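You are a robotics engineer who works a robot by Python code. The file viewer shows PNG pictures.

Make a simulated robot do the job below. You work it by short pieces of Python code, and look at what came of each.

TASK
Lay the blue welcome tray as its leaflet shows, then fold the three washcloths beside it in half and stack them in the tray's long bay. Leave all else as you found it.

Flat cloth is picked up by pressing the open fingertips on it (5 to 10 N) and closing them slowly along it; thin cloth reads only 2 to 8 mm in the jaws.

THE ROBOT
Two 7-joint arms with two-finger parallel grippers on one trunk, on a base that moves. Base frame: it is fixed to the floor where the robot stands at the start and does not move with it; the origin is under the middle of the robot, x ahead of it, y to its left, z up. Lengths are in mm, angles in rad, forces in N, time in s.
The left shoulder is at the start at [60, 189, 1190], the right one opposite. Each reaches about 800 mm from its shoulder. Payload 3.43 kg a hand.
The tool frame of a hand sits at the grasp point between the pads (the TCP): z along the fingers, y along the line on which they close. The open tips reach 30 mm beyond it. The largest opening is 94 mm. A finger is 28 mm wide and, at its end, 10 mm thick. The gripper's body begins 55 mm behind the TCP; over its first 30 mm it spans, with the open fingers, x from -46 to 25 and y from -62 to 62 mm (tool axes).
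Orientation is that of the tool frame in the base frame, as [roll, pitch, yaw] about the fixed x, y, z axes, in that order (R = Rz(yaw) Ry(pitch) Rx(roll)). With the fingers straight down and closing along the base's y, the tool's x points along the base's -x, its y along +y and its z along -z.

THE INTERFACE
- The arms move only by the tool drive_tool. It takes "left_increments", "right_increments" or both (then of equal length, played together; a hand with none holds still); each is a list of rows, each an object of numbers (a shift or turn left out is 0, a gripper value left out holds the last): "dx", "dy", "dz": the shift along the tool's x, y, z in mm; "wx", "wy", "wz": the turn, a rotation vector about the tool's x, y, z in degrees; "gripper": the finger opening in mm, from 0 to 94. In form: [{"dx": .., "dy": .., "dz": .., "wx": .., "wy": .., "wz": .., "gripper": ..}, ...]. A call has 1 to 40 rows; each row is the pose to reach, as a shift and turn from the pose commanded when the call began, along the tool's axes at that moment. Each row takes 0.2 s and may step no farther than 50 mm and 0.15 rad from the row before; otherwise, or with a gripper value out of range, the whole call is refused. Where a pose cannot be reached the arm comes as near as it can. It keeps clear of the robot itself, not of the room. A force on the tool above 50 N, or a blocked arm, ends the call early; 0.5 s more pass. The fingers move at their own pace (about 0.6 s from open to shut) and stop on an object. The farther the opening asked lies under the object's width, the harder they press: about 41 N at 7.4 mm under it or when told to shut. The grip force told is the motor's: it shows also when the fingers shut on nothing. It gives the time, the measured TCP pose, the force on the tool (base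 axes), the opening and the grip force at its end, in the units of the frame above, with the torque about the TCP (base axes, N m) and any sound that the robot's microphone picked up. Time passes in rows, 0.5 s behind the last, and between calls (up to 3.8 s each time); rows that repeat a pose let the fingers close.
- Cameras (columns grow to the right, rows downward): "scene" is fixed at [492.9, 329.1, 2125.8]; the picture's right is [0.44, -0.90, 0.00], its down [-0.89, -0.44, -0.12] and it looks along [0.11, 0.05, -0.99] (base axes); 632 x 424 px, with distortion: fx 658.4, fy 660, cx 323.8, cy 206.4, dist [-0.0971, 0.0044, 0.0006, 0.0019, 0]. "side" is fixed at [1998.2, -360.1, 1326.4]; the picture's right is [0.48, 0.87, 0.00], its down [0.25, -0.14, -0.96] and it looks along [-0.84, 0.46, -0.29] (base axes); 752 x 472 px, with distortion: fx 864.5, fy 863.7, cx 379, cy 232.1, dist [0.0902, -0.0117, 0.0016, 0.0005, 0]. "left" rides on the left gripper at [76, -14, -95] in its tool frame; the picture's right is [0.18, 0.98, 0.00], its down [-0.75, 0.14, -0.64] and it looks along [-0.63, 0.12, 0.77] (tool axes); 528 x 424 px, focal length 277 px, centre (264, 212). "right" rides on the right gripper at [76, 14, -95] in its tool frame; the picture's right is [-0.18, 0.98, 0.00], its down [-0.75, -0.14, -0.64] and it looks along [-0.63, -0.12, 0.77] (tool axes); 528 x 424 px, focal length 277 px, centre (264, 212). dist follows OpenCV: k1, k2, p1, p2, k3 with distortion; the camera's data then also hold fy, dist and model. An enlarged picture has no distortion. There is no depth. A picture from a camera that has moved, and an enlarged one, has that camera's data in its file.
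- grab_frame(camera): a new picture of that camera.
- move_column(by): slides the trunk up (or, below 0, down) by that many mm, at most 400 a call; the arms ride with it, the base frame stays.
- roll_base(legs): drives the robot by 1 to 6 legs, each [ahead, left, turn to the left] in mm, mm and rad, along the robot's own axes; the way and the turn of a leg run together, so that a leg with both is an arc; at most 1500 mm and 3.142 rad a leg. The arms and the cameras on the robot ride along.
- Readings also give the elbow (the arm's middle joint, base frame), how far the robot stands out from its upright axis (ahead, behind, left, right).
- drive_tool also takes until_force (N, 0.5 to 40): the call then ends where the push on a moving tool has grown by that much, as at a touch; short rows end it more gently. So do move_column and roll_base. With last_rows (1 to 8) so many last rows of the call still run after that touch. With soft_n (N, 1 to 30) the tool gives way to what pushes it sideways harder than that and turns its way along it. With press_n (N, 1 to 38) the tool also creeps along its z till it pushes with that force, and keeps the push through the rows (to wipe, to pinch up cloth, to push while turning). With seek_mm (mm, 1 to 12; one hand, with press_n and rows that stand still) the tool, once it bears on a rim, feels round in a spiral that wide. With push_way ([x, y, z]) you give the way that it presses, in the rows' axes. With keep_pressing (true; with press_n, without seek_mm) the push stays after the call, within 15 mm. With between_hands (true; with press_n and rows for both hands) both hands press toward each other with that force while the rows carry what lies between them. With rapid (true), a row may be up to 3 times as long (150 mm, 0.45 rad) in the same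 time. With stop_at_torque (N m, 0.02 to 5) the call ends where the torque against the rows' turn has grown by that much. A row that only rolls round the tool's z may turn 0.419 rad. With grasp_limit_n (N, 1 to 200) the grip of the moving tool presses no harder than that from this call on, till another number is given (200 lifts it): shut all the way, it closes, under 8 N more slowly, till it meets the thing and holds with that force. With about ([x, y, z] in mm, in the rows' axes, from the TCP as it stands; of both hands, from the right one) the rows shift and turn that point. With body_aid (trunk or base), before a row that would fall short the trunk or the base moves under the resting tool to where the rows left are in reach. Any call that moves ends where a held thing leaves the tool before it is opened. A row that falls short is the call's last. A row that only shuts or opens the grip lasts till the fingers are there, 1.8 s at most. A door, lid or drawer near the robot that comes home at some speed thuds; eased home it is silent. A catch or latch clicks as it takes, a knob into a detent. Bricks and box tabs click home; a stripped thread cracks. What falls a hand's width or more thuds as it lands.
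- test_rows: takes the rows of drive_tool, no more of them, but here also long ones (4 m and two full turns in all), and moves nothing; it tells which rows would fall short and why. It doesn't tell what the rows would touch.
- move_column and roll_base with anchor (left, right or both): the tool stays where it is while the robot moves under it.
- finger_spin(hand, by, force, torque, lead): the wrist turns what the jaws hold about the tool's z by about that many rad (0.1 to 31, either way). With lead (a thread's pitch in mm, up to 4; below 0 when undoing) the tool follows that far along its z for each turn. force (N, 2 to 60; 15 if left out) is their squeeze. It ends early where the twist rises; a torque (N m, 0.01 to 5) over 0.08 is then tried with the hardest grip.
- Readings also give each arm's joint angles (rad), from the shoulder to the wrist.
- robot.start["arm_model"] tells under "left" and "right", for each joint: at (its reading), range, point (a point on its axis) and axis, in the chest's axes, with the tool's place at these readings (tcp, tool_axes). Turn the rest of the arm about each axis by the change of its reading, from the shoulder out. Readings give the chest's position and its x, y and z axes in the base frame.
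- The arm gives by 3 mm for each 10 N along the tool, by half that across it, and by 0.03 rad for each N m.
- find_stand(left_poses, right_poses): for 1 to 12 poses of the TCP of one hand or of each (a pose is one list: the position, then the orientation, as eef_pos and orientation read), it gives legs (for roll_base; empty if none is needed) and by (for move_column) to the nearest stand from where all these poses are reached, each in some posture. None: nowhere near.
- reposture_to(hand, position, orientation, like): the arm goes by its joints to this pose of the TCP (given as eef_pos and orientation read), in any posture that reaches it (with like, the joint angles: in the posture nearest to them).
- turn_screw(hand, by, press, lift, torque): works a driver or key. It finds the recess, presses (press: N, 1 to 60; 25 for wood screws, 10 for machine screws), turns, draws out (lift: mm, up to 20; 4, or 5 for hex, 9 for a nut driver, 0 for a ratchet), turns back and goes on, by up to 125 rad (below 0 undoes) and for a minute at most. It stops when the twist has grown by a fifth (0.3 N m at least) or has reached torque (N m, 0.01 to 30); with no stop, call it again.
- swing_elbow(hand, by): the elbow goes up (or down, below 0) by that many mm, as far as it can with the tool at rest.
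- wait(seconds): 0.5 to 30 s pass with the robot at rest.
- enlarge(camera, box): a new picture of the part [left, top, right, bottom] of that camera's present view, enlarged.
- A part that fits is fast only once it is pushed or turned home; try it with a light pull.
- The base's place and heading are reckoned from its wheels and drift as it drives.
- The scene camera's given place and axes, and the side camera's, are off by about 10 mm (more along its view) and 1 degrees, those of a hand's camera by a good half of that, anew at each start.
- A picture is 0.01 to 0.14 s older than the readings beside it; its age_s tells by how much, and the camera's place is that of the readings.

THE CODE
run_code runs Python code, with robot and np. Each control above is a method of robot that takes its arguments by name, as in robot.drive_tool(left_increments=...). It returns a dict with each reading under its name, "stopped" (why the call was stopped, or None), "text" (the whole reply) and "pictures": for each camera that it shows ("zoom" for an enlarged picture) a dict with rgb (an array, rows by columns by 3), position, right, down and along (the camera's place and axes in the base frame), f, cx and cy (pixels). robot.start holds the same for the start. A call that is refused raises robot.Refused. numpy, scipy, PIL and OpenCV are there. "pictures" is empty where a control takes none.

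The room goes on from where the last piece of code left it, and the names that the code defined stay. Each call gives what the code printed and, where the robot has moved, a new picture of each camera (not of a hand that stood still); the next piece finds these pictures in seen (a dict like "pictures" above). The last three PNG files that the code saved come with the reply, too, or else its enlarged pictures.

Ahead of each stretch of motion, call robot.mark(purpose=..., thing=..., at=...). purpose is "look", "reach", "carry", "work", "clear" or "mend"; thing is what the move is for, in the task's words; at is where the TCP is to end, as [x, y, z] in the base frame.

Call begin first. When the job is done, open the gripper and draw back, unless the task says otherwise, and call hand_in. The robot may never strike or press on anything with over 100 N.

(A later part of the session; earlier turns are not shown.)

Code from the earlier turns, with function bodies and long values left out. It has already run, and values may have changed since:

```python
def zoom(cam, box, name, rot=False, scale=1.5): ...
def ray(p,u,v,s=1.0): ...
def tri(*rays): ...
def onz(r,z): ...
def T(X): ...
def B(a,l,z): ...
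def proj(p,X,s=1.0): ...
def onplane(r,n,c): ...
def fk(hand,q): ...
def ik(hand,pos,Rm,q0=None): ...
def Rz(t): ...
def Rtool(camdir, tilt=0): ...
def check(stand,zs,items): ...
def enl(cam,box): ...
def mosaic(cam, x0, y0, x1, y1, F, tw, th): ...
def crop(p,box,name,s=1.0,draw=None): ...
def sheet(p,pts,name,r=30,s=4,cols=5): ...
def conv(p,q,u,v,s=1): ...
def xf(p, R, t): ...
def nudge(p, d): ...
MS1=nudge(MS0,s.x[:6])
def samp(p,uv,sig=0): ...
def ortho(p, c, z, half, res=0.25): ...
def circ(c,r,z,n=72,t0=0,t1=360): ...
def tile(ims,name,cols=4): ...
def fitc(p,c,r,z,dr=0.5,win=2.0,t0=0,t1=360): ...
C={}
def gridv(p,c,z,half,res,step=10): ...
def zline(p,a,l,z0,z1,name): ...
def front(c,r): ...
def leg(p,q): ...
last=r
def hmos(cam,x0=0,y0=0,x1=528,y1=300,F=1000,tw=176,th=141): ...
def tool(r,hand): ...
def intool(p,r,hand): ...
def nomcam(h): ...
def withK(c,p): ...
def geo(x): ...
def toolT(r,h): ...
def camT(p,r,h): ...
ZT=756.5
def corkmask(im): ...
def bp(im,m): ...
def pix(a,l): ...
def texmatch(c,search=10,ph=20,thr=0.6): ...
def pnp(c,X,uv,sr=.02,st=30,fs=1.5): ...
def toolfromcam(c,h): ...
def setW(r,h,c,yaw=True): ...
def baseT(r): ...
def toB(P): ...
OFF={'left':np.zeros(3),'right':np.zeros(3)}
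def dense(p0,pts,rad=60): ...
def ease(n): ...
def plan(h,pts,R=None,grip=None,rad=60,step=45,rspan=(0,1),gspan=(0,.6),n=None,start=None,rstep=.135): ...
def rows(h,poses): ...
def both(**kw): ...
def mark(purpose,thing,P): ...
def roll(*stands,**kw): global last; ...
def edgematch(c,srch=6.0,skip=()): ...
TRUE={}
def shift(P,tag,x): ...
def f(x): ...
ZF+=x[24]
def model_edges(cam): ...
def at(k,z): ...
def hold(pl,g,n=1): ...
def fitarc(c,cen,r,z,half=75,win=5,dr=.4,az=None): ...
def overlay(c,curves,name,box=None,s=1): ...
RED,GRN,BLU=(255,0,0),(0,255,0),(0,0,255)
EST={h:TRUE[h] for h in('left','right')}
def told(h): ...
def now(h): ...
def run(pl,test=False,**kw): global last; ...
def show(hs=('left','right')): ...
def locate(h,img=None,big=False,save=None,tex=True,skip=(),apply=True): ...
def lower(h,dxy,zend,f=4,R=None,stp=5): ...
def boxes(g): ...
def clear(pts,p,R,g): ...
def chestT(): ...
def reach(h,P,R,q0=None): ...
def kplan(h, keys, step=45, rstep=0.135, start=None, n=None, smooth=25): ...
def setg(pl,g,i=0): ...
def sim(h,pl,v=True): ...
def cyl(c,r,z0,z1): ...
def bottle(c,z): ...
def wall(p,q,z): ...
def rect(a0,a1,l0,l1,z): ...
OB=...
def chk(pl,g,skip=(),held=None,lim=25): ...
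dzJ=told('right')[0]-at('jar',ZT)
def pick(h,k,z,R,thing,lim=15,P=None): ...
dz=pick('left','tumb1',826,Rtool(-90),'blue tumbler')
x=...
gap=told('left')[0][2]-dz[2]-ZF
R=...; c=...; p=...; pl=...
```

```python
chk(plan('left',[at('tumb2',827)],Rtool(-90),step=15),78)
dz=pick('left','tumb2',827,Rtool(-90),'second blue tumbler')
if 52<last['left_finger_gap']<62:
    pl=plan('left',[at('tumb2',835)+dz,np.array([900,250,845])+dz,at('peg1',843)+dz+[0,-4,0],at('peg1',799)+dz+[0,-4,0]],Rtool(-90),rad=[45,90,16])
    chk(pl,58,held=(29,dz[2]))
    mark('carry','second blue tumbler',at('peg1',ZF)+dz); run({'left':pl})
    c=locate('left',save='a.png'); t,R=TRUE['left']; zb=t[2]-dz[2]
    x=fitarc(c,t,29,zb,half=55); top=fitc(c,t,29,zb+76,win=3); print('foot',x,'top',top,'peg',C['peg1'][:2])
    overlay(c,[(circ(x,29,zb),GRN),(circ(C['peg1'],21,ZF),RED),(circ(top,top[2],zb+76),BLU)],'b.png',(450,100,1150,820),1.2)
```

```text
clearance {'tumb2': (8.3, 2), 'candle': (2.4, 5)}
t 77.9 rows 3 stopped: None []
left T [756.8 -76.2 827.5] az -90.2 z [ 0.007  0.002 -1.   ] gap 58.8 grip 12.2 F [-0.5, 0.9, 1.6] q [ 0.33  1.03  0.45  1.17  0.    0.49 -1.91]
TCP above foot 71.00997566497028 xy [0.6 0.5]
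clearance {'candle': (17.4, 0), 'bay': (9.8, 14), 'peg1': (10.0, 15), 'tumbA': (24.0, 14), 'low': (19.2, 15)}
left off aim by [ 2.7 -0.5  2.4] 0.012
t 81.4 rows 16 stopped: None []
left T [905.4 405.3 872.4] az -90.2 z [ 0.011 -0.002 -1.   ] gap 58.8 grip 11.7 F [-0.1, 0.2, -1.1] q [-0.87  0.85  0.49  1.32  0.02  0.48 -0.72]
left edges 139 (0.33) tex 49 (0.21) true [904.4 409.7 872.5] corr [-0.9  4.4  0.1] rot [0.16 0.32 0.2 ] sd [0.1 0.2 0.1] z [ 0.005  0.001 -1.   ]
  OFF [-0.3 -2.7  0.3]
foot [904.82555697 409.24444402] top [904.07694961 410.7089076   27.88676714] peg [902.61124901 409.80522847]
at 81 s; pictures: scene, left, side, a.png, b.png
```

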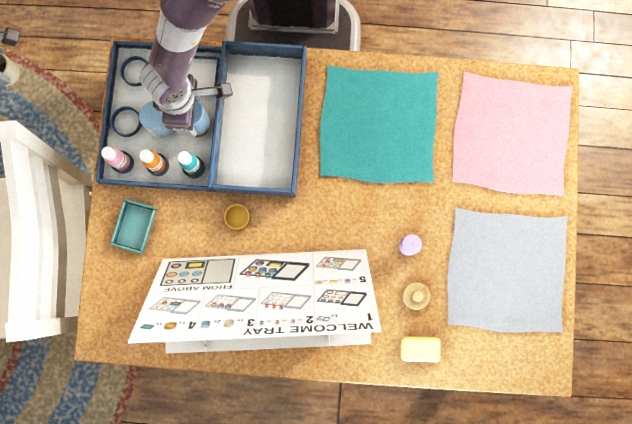

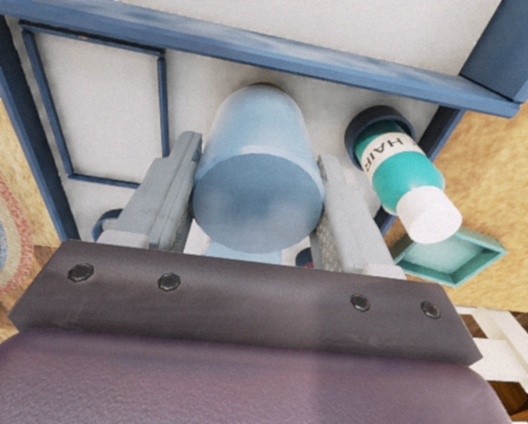

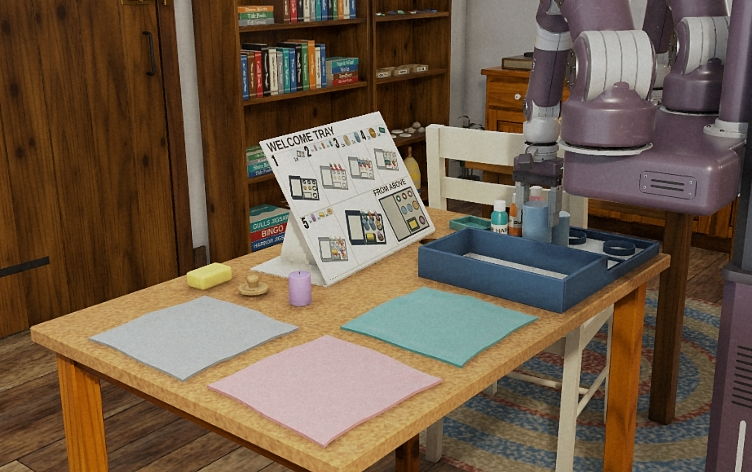

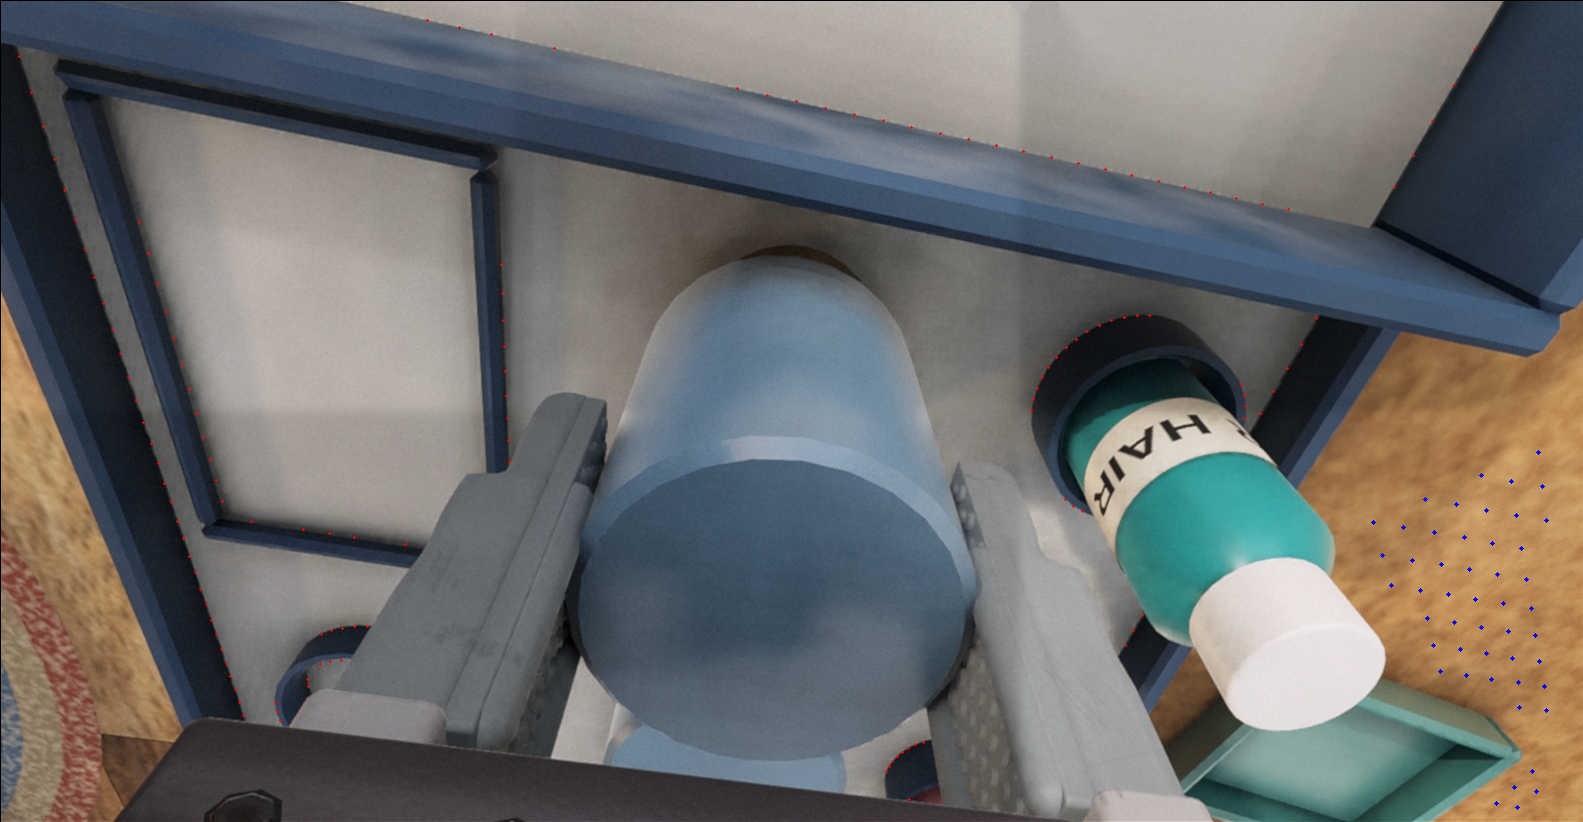

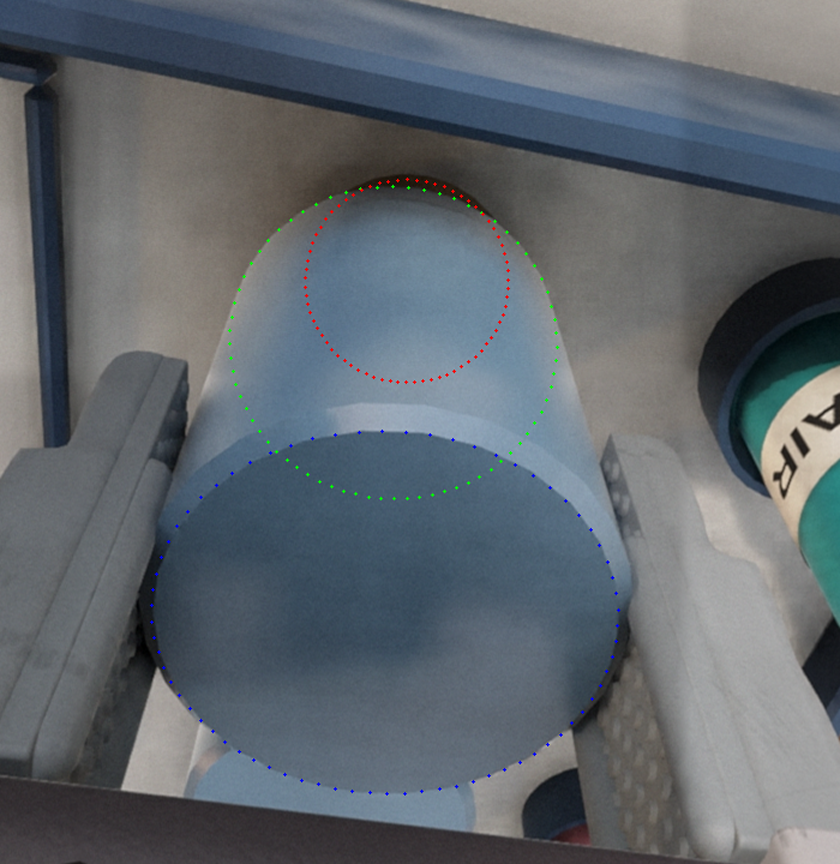

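```python
lower('left',C['peg1'][:2]-x,ZF+dz[2]-4); gap=told('left')[0][2]-dz[2]-ZF; print('foot over floor',gap)
p,R=now('left')
for az in (-90,-60,-30):
    tp=[(p+[0,0,70],R,None),(np.array([1000,450,900.]),Rtool(az),None),(at('ringH',900),Rtool(az),None),(at('ringH',825),Rtool(az),None)]
    print(az); run({'left':tp},test=True)
print(fitc(withK(MS1,enl('scene',[370,210,460,280])) if False else withK({k:MS1[k] for k in('position','right','down','along')},enl('scene',[360,205,470,280])),C['candle'],19.6,811),C['candle'])
```

```text
left off aim by [-0.1  0.8  4.1] 0.007
t 83.9 rows 9 stopped: stopped in row 9 (left hand): the force on the tool changed by as much as was asked; the commanded pose now lies on the row's line, as far along as the tool got ["stopped in row 9 (left hand): the force on the tool changed by as much as was asked; the commanded pose now lies on the row's line, as far along as the tool got"]
left T [902.1 411.1 835.7] az -90.2 z [ 0.011 -0.    -1.   ] gap 58.8 grip 12.4 F [-0.4, 0.0, -0.4] q [-0.87  0.96  0.5   1.24  0.02  0.45 -0.72]
foot over floor 0.07856120959297641
-90
4 rows: every row is in reach
-60
4 rows: left hand would fall short: row 3, 4 (row 3: the arm would meet the robot's body; short by 54.0 mm and 0.0 rad; another posture of the arm reaches the last pose; with body_aid the robot looks for a place from which the rows are in reach)
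-30
4 rows: left hand would fall short: row 2, 3, 4 (row 2: the arm would meet the robot's body; short by 13.0 mm and 0.14 rad; another posture of the arm reaches the last pose; with body_aid the robot looks for a place from which the rows are in reach)
[682.47403139 -48.26473412  19.90157629] [682.8756044  -48.35601253  19.63534499 811.        ]
at 84 s; pictures: scene, left, side, 342_zoom.png
```

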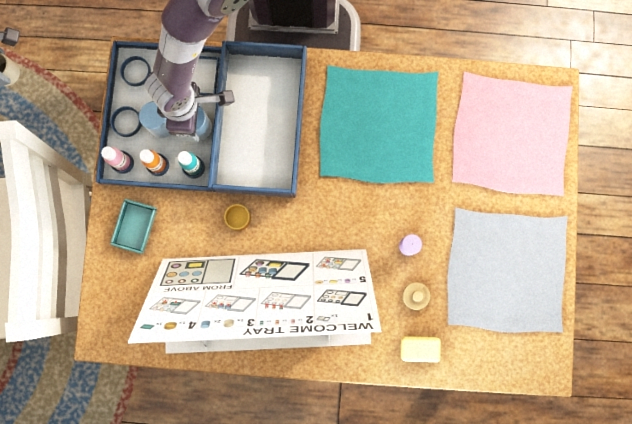

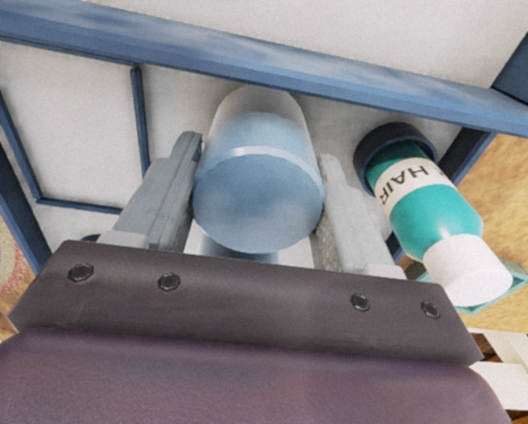

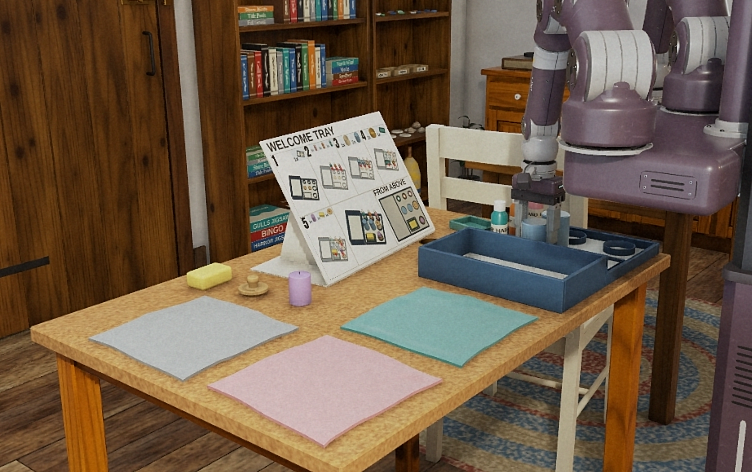

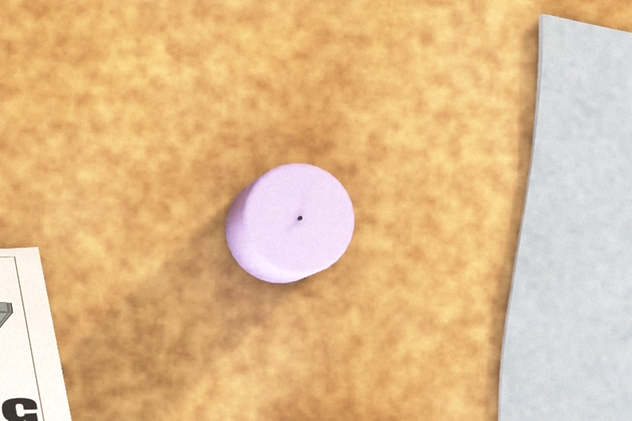

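```python
def setoff(h,o):
    d=np.array(o,float)-OFF[h]; OFF[h]=OFF[h]+d; EST[h]=(EST[h][0]+d,EST[h][1])
OB['tumbB']=cyl(C['peg1'],29,ZF,843); p,R=now('left')
mark('clear','second blue tumbler',p+[0,0,30]); run({'left':[(p,R,74)]})
setoff('right',(-1.7,-0.6,1.6)); dzJ=np.array([0,0,dzJ[2]])
plL=plan('left',[p+[0,0,65],(890,300,905),at('candle',895)+[0,3,0],at('candle',868)+[0,3,0]],Rtool(-90),rad=[22,80,25],grip=62,gspan=(.3,1)); chk(plL,74)
plR=plan('right',[(965,640,925),at('ringJ',890),at('ringJ',789)+dzJ],Rtool(-90),rad=[60,25],step=28); plR=[(now('right')[0],now('right')[1],None)]*3+plR
chk(plR,51,held=(26,dzJ[2])); print(len(plL),len(plR),[int(np.linalg.norm(a[0][:2]-b[0][:2])) for a,b in zip(plR,plL)])
run({'right':plR,'left':plL},test=True)
mark('carry','jar',at('ringJ',ZF)+dzJ); run({'right':plR,'left':plL})
locate('left'); c=locate('right',save='a.png'); t,R=TRUE['right']; zb=t[2]-dzJ[2]
x=fitarc(c,t,26,zb,half=55); top=fitc(c,t,26,zb+55.5,win=3); print('foot',x,'top',top,'ring',C['ringJ'][:2])
overlay(c,[(circ(x,26,zb),GRN),(circ(C['ringJ'],28.8,778),RED),(circ(top,top[2],zb+55.5),BLU)],'b.png',(450,100,1150,820),1.2)
```

```text
t 84.4 rows 1 stopped: None []
left T [902.2 411.1 835.8] az -90.2 z [ 0.011 -0.002 -1.   ] gap 73.6 grip 0.0 F [-0.1, 0.1, -0.2] q [-0.87  0.96  0.49  1.24  0.02  0.45 -0.72]
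clearance {'teal': (15.6, 0), 'tumbB': (7.5, 0)}
clearance {'tumbA': (21.7, 14), 'low': (14.5, 14), 'ringJ': (11.7, 14)}
16 15 [377, 377, 404, 437, 460, 475, 488, 502, 516, 530, 546, 563, 586, 624, 646]
16 rows: every row is in reach
left off aim by [-1.7 -0.1 -1.9] 0.007
t 88.6 rows 16 stopped: None []
right T [904.1 564.5 852.3] az -90.0 z [ 0.007 -0.002 -1.   ] gap 50.2 grip 12.5 F [-0.1, -0.5, -1.1] q [ 0.38  0.88  0.28  2.04  0.01 -0.06  1.18]
left T [681.2 -45.4 866.1] az -90.2 z [ 0.006  0.002 -1.   ] gap 61.6 grip 0.1 F [0.0, 0.1, -0.2] q [ 0.23  1.15  0.3   0.94  0.    0.76 -1.81]
left edges 0 (-1.00) tex 284 (0.20) true [681.4 -49.5 865.9] corr [ 0.2 -4.1 -0.2] rot [-0.27  0.6   0.25] sd [0.1 0.1 0.1] z [-0.005 -0.003 -1.   ]
  OFF [-0.1 -6.7  0.1]
right edges 118 (0.41) tex 0 (-1.00) true [902.8 562.8 851.1] corr [-1.3 -1.7 -1.2] rot [0.14 0.55 0.11] sd [0.3 0.5 0.2] z [-0.003  0.001 -1.   ]
  OFF [-3.  -2.3  0.4]
foot [903.22836549 564.25995608] top [903.1729207  563.36832387  25.91542881] ring [903.05215343 564.52526756]
at 89 s; pictures: scene, right, left, side, a.png, b.png
```

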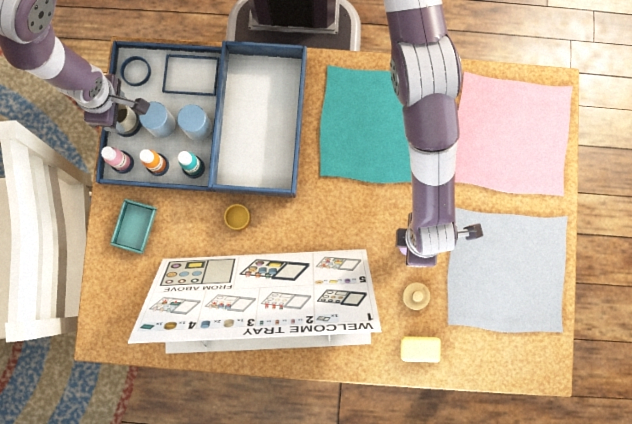

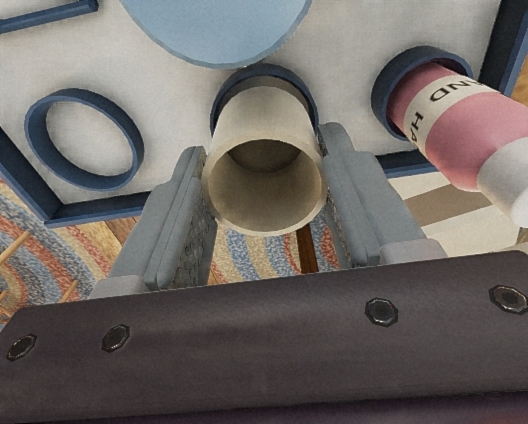

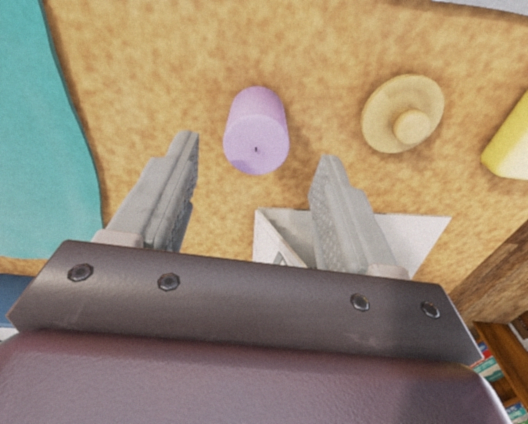

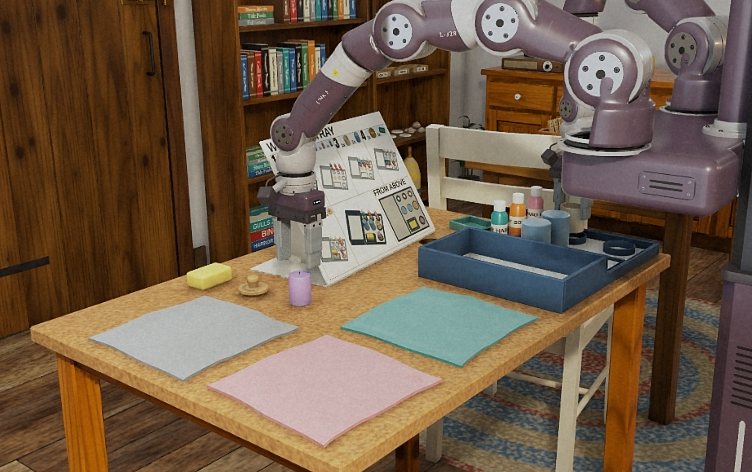

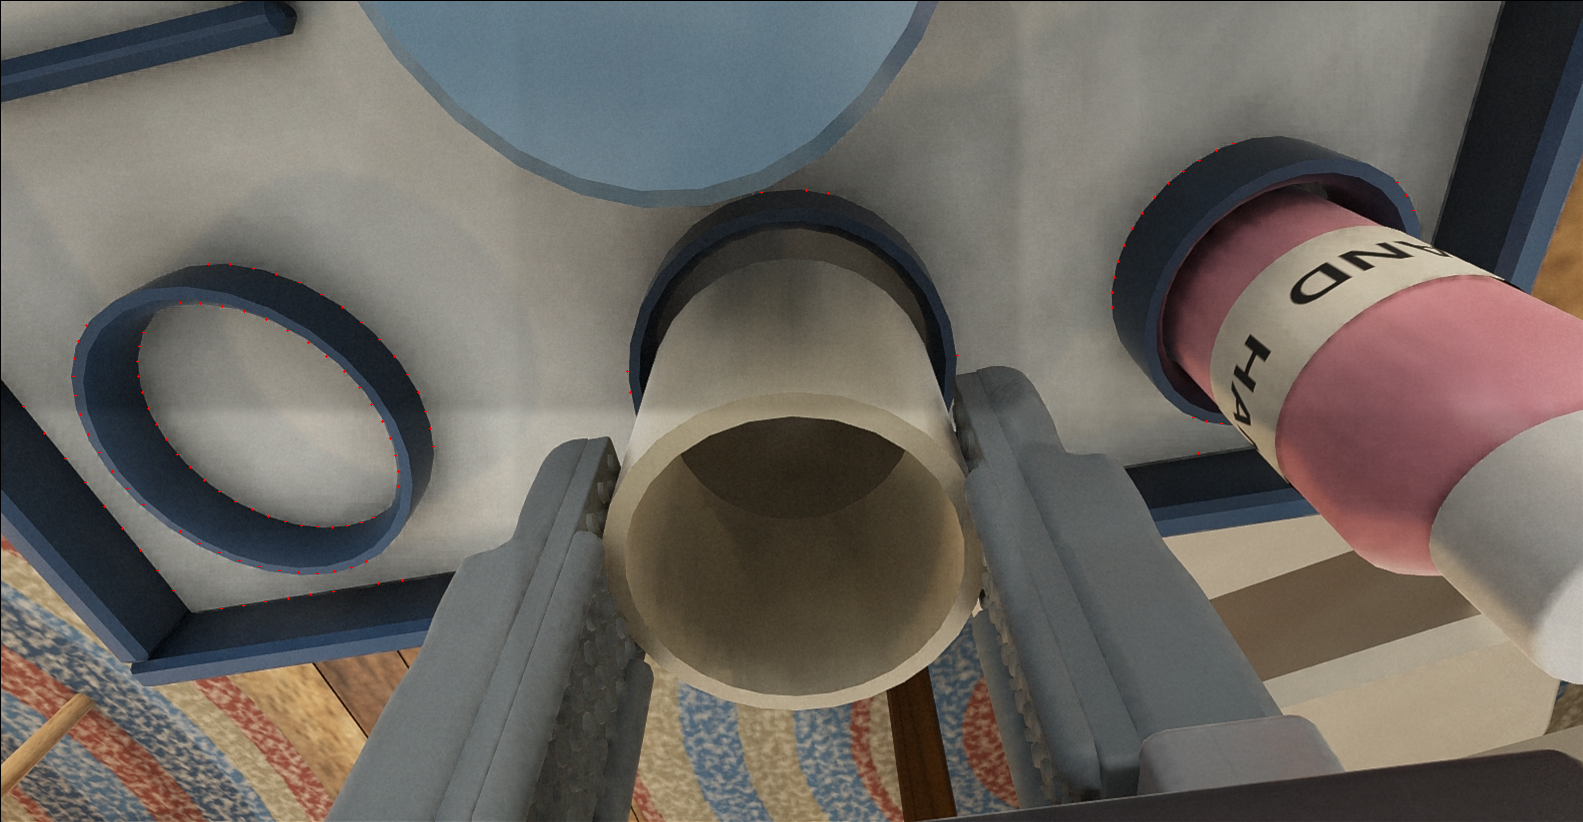

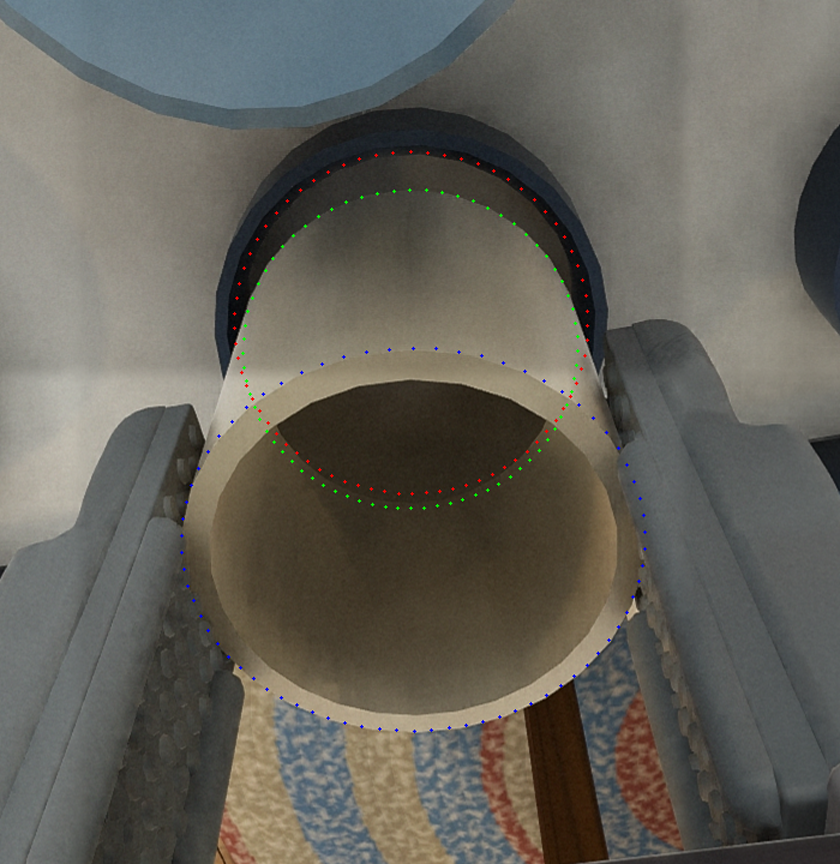

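```python
lower('right',C['ringJ'][:2]-x,ZF+dzJ[2]-4); gap=told('right')[0][2]-dzJ[2]-ZF; print('foot over floor',gap)
if abs(gap)<2.5:
    OB['jar']=cyl(C['ringJ'],26,ZF,820); p,R=now('right')
    pl=plan('right',[p+[0,0,100],(800,410,932),at('holder',900),at('holder',850)],Rtool(0),rad=[40,60,40],rspan=(.22,.88),grip=72,gspan=(.3,1)); chk(pl,70); run({'right':pl},test=True)
```

```text
right off aim by [ 0.5 -0.1  3.6] 0.01
t 90.5 rows 6 stopped: stopped in row 6 (right hand): the force on the tool changed by as much as was asked; the commanded pose now lies on the row's line, as far along as the tool got ["stopped in row 6 (right hand): the force on the tool changed by as much as was asked; the commanded pose now lies on the row's line, as far along as the tool got"]
right T [903.1 563.  827.5] az -90.0 z [ 0.007 -0.    -1.   ] gap 50.2 grip 12.3 F [-0.4, -0.2, -0.4] q [ 0.38  0.95  0.3   1.99  0.01 -0.09  1.18]
foot over floor -0.4225897481632046
clearance {'pink': (18.1, 1), 'jar': (9.0, 0), 'teal': (18.8, 11)}
17 rows: every row is in reach
at 91 s; pictures: scene, right, side
```

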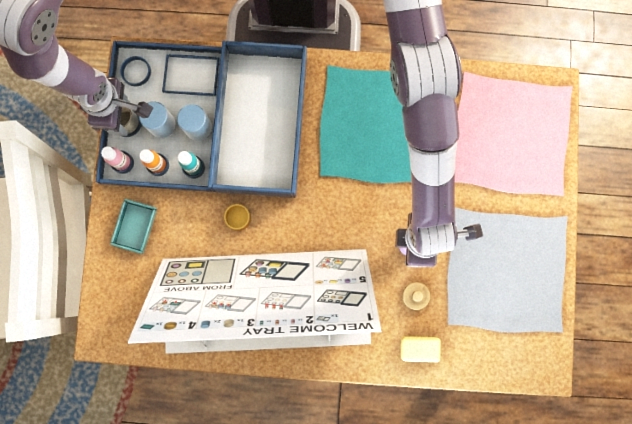

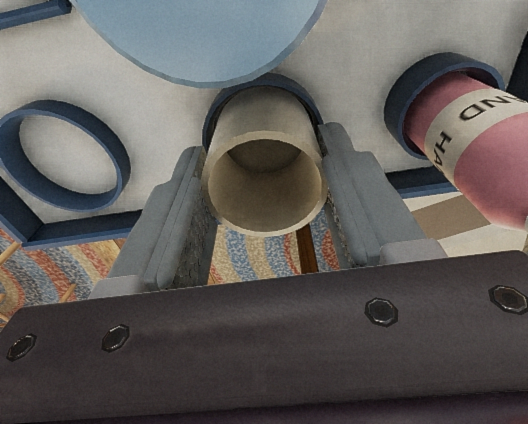

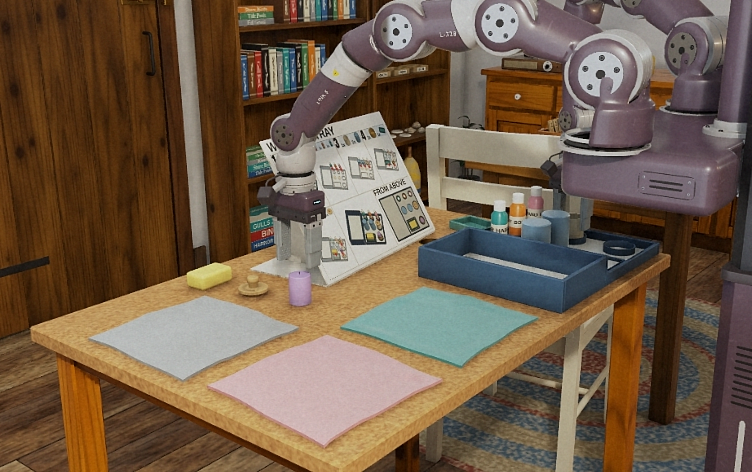

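```python
mark('clear','jar',p+[0,0,30]); run({'right':[(p,R,68)]})
mark('reach','candle holder',at('holder',804)); run({'right':pl})
c=locate('right',save='a.png')
for z in (786,787,788,789,790): print(z,fitc(c,C['holder'],26,z,win=2).round(2),fitc(MS1,C['holder'],26,z,win=1).round(2))
chk(plan('right',[at('holder',804)],Rtool(0),step=15),72)
```

```text
t 91.1 rows 1 stopped: None []
right T [903.4 563.2 827.7] az -90.0 z [ 0.007 -0.    -1.   ] gap 68.0 grip 0.1 F [0.1, -0.4, 0.0] q [ 0.39  0.95  0.3   1.99  0.01 -0.09  1.18]
t 95.6 rows 17 stopped: None []
right T [715.2 308.5 848.5] az 0.1 z [ 0.007  0.004 -1.   ] gap 72.0 grip 0.1 F [-0.1, -0.3, 0.0] q [-0.3   1.23  0.03  1.31 -0.    0.57  0.3 ]
right edges 0 (-1.00) tex 145 (0.37) true [716.4 306.  849.9] corr [ 1.2 -2.5  1.4] rot [-0.    0.33  0.01] sd [0.2 0.1 0.1] z [ 0.001  0.004 -1.   ]
  OFF [-1.8 -4.8  1.8]
786 [716.   307.55  24.9 ] [716.   308.71  26.03]
787 [714.8  308.78  26.26] [715.89 308.58  26.  ]
788 [715.39 308.27  26.18] [715.79 308.44  25.98]
789 [715.84 308.18  25.99] [715.68 308.3   25.97]
790 [716.29 308.08  25.81] [715.58 308.16  25.95]
clearance {'holder': (9.4, 3)}
at 96 s; pictures: scene, right, side, a.png
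```

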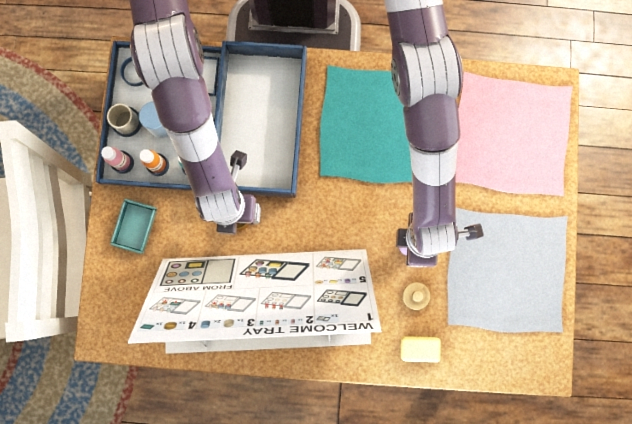

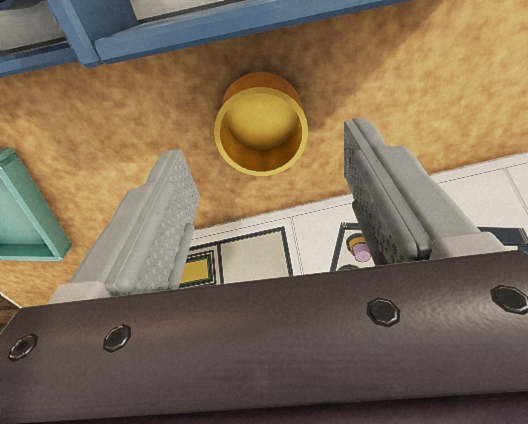

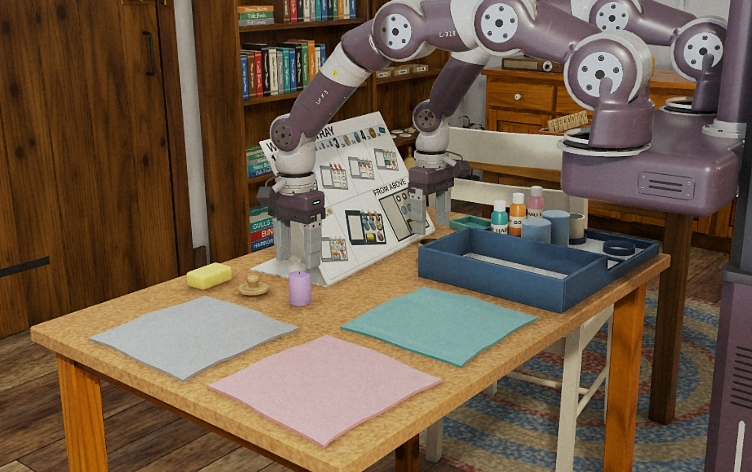

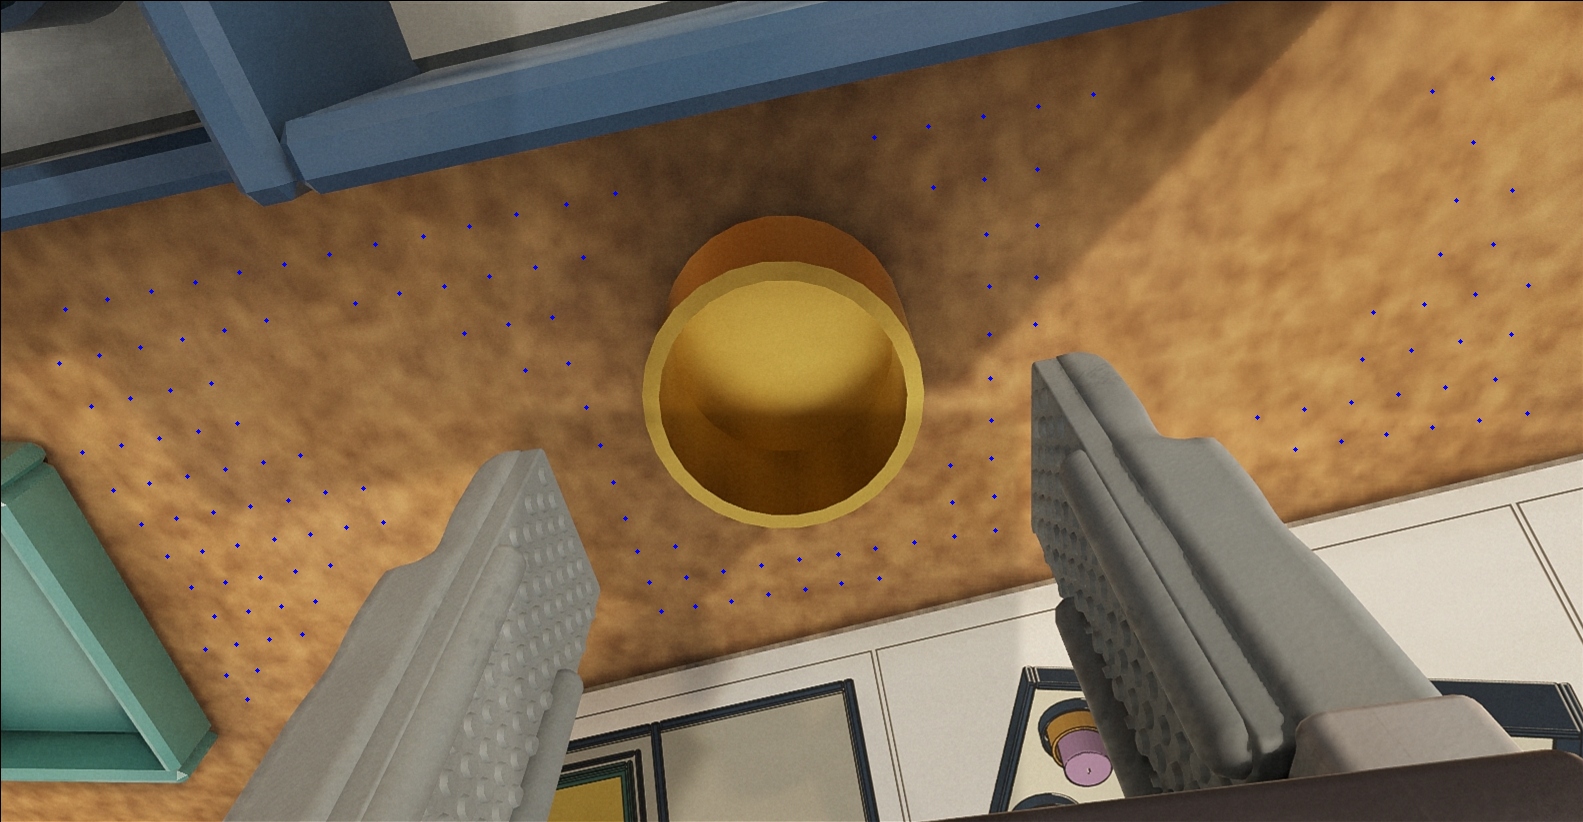

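```python
C['holder'][:2]=(715.7,308.3)
pl=both(right=dict(pts=[at('holder',804)],R=Rtool(0),step=25),left=dict(pts=[at('candle',821)],R=Rtool(-90),step=25)); chk(pl['left'],62)
mark('reach','candle holder and candle',at('holder',804))
run({h:hold(v,0) for h,v in pl.items()},grasp_limit_n=15); OB.pop('holder');OB.pop('candle')
dz=np.array([0,0,told('right')[0][2]-ZT]); dzC=np.array([0,0,told('left')[0][2]-ZT]); print(dz,dzC)
pl=plan('right',[at('holder',862)+dz,np.array([900,335,868])+dz,np.array([985,480,862])+dz,at('ringH',840)+dz+[0,-3,0],at('ringH',789)+dz+[0,-3,0]],Rtool(0),rad=[50,70,60,30])
chk(pl,52,held=(26,dz[2])); sim('right',pl); run({'right':pl},test=True)
```

```text
clearance {'candle': (10.6, 0)}
t 98.7 rows 3 stopped: None []
right T [716.4 309.  804.1] az 0.1 z [ 0.01  -0.006 -1.   ] gap 51.6 grip 12.0 F [-0.2, -0.4, -0.1] q [-0.29  1.36  0.04  1.2   0.02  0.55  0.27]
left T [682.9 -48.7 820.7] az -90.2 z [ 0.012  0.002 -1.   ] gap 39.0 grip 12.1 F [0.7, -0.7, 0.8] q [ 0.23  1.28  0.28  0.85 -0.    0.73 -1.8 ]
[ 0.          0.         47.57761921] [ 0.          0.         64.20933981]
clearance {'bay': (23.8, 2), 'tumbB': (21.3, 9), 'ringH': (10.4, 14), 'low': (24.1, 14)}
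[716. 308. 818.] 0.0 [-0.29  1.32  0.04  1.23 -0.    0.55  0.3 ]
[716. 308. 847.] 0.0 [-0.29  1.24  0.04  1.3  -0.    0.57  0.3 ]
[722. 309. 889.] 0.0 [-0.29  1.12  0.04  1.4  -0.    0.59  0.3 ]
[757. 314. 910.] 0.0 [-0.31  0.97  0.09  1.59 -0.    0.5   0.31]
[799. 320. 912.] 0.0 [-0.32  0.86  0.15  1.76 -0.    0.37  0.33]
[842. 327. 914.] 0.0 [-0.34  0.77  0.21  1.92 -0.    0.25  0.35]
[882. 342. 914.] 0.0 [-0.34  0.69  0.27  2.06 -0.01  0.12  0.35]
[915. 368. 914.] 0.0 [-0.29  0.6   0.38  2.15 -0.07  0.01  0.37]
[940. 403. 913.] 0.0 [-0.19  0.56  0.43  2.24  0.01 -0.09  0.18]
[962. 440. 911.] 0.0 [-0.04  0.54  0.48  2.3   0.   -0.18  0.04]
[982. 478. 907.] 0.0 [ 0.14  0.53  0.52  2.34  0.   -0.26 -0.14]
[1000.  516.  899.] 0.0 [ 0.35  0.56  0.55  2.34 -0.   -0.31 -0.35]
[1013.  550.  879.] 0.0 [ 0.54  0.63  0.58  2.28 -0.   -0.35 -0.53]
[1015.  554.  851.] 0.0 [ 0.56  0.73  0.61  2.19 -0.   -0.39 -0.56]
[1015.  554.  837.] 0.0 [ 0.56  0.78  0.63  2.15 -0.   -0.42 -0.56]
15 rows: right hand would fall short: row 11, 12, 13, 14, 15 (row 11: the arm would meet the robot's body; short by 5.0 mm and 0.0 rad; another posture of the arm reaches the last pose; with body_aid the robot looks for a place from which the rows are in reach)
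at 99 s; pictures: scene, right, left, side
```

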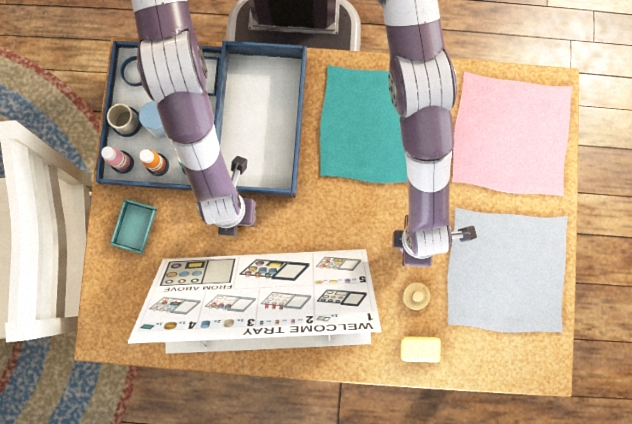

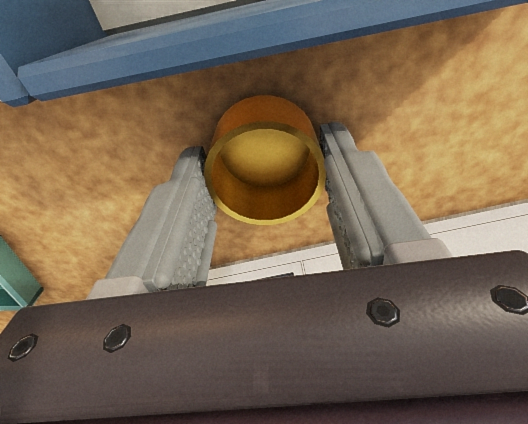

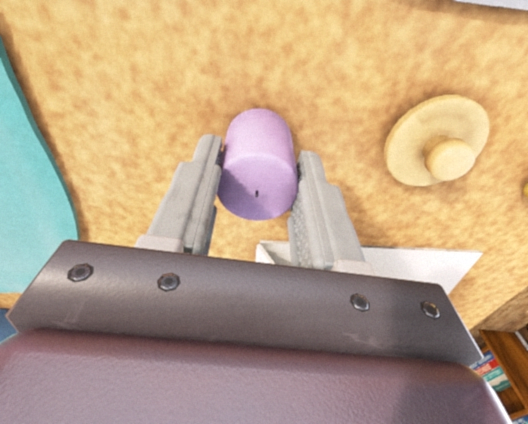

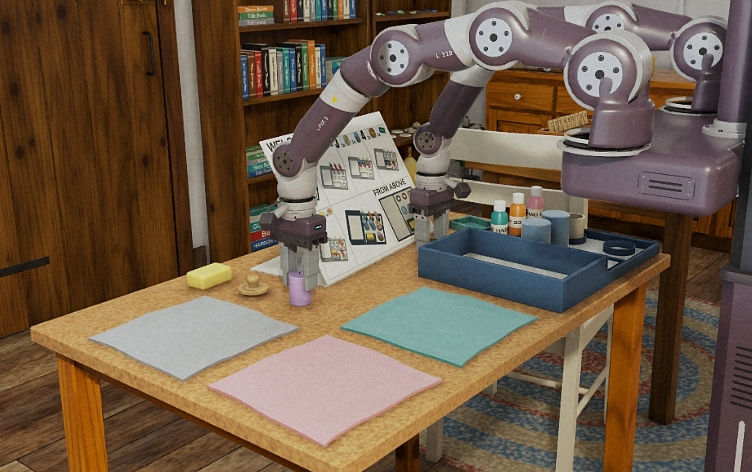

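```python
pl=plan('right',[at('holder',862)+dz,np.array([890,335,868])+dz,np.array([975,480,864])+dz,at('ringH',840)+dz+[0,-3,0],at('ringH',789)+dz+[0,-3,0]],Rtool(-90),rad=[50,70,60,30],rspan=(.15,.8))
chk(pl,52,held=(26,dz[2])); run({'right':pl},test=True)
FR=np.array([1014.9,437.0])
run({'right':pl+[(at('ringH',810),Rtool(-90),None),(at('ringH',880),Rtool(-90),None),(np.r_[FR,880],Rtool(-90),None),(np.r_[FR,800],Rtool(-90),None)]},test=True)
```

```text
clearance {'bay': (23.5, 2), 'tumbB': (22.3, 12), 'tumbA': (23.1, 13), 'ringH': (10.4, 17), 'low': (24.1, 17)}
18 rows: every row is in reach
22 rows: every row is in reach
at 99 s; pictures: scene, side
```

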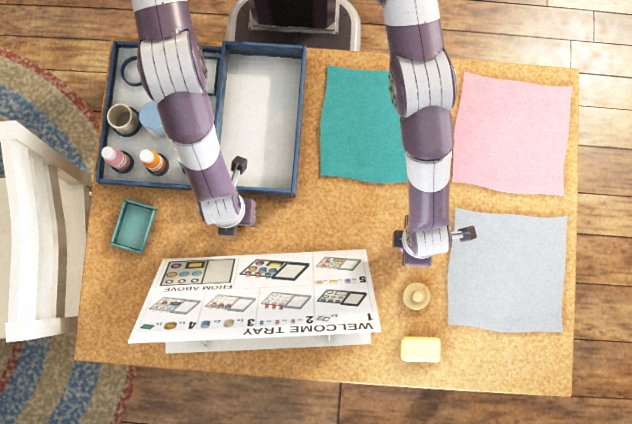

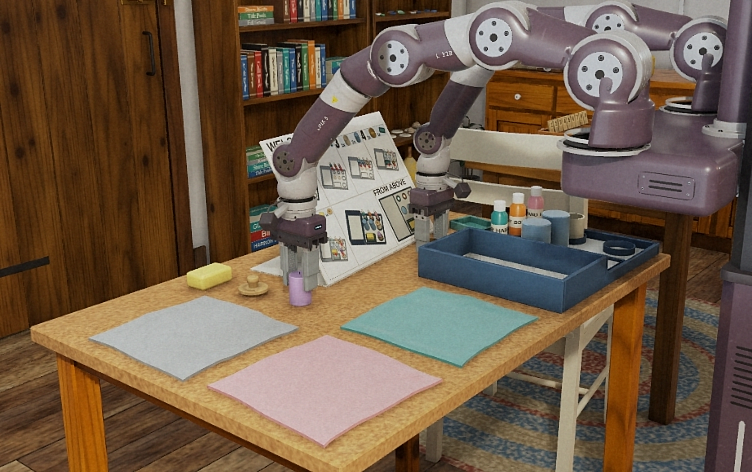

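```python
mark('carry','candle holder',at('ringH',ZF)+dz); run({'right':pl})
c=locate('right',save='a.png'); t,R=TRUE['right']; zb=t[2]-dz[2]
x=fitarc(c,t,26,zb,half=55); top=fitc(c,t,26,zb+32.2,win=3); print('foot',x,'top',top,'ring',C['ringH'][:2])
overlay(c,[(circ(x,26,zb),GRN),(circ(C['ringH'],28.8,778),RED),(circ(top,top[2],zb+32.2),BLU)],'b.png',(450,100,1150,820),1.2)
```

```text
right off aim by [1.2 1.2 2.5] 0.012
t 103.0 rows 18 stopped: None []
right T [1016.3  555.4  839.1] az -90.0 z [ 0.012 -0.    -1.   ] gap 51.6 grip 12.7 F [-0.2, -0.6, -0.9] q [ 0.57  0.29  1.27  1.73  0.04 -0.14  0.97]
right edges 28 (0.30) tex 0 (-1.00) true [1014.3  559.8  837.9] corr [-2.   4.4 -1.2] rot [ 0.02  0.03 -0.02] sd [0.7 0.5 0.4] z [ 0.011  0.    -1.   ]
  OFF [-3.8 -0.4  0.6]
foot [1015.26060252  560.89769478] top [1015.18706109  560.08918392   25.8333784 ] ring [1015.172146   557.2599806]
at 103 s; pictures: scene, right, side, a.png, b.png
```

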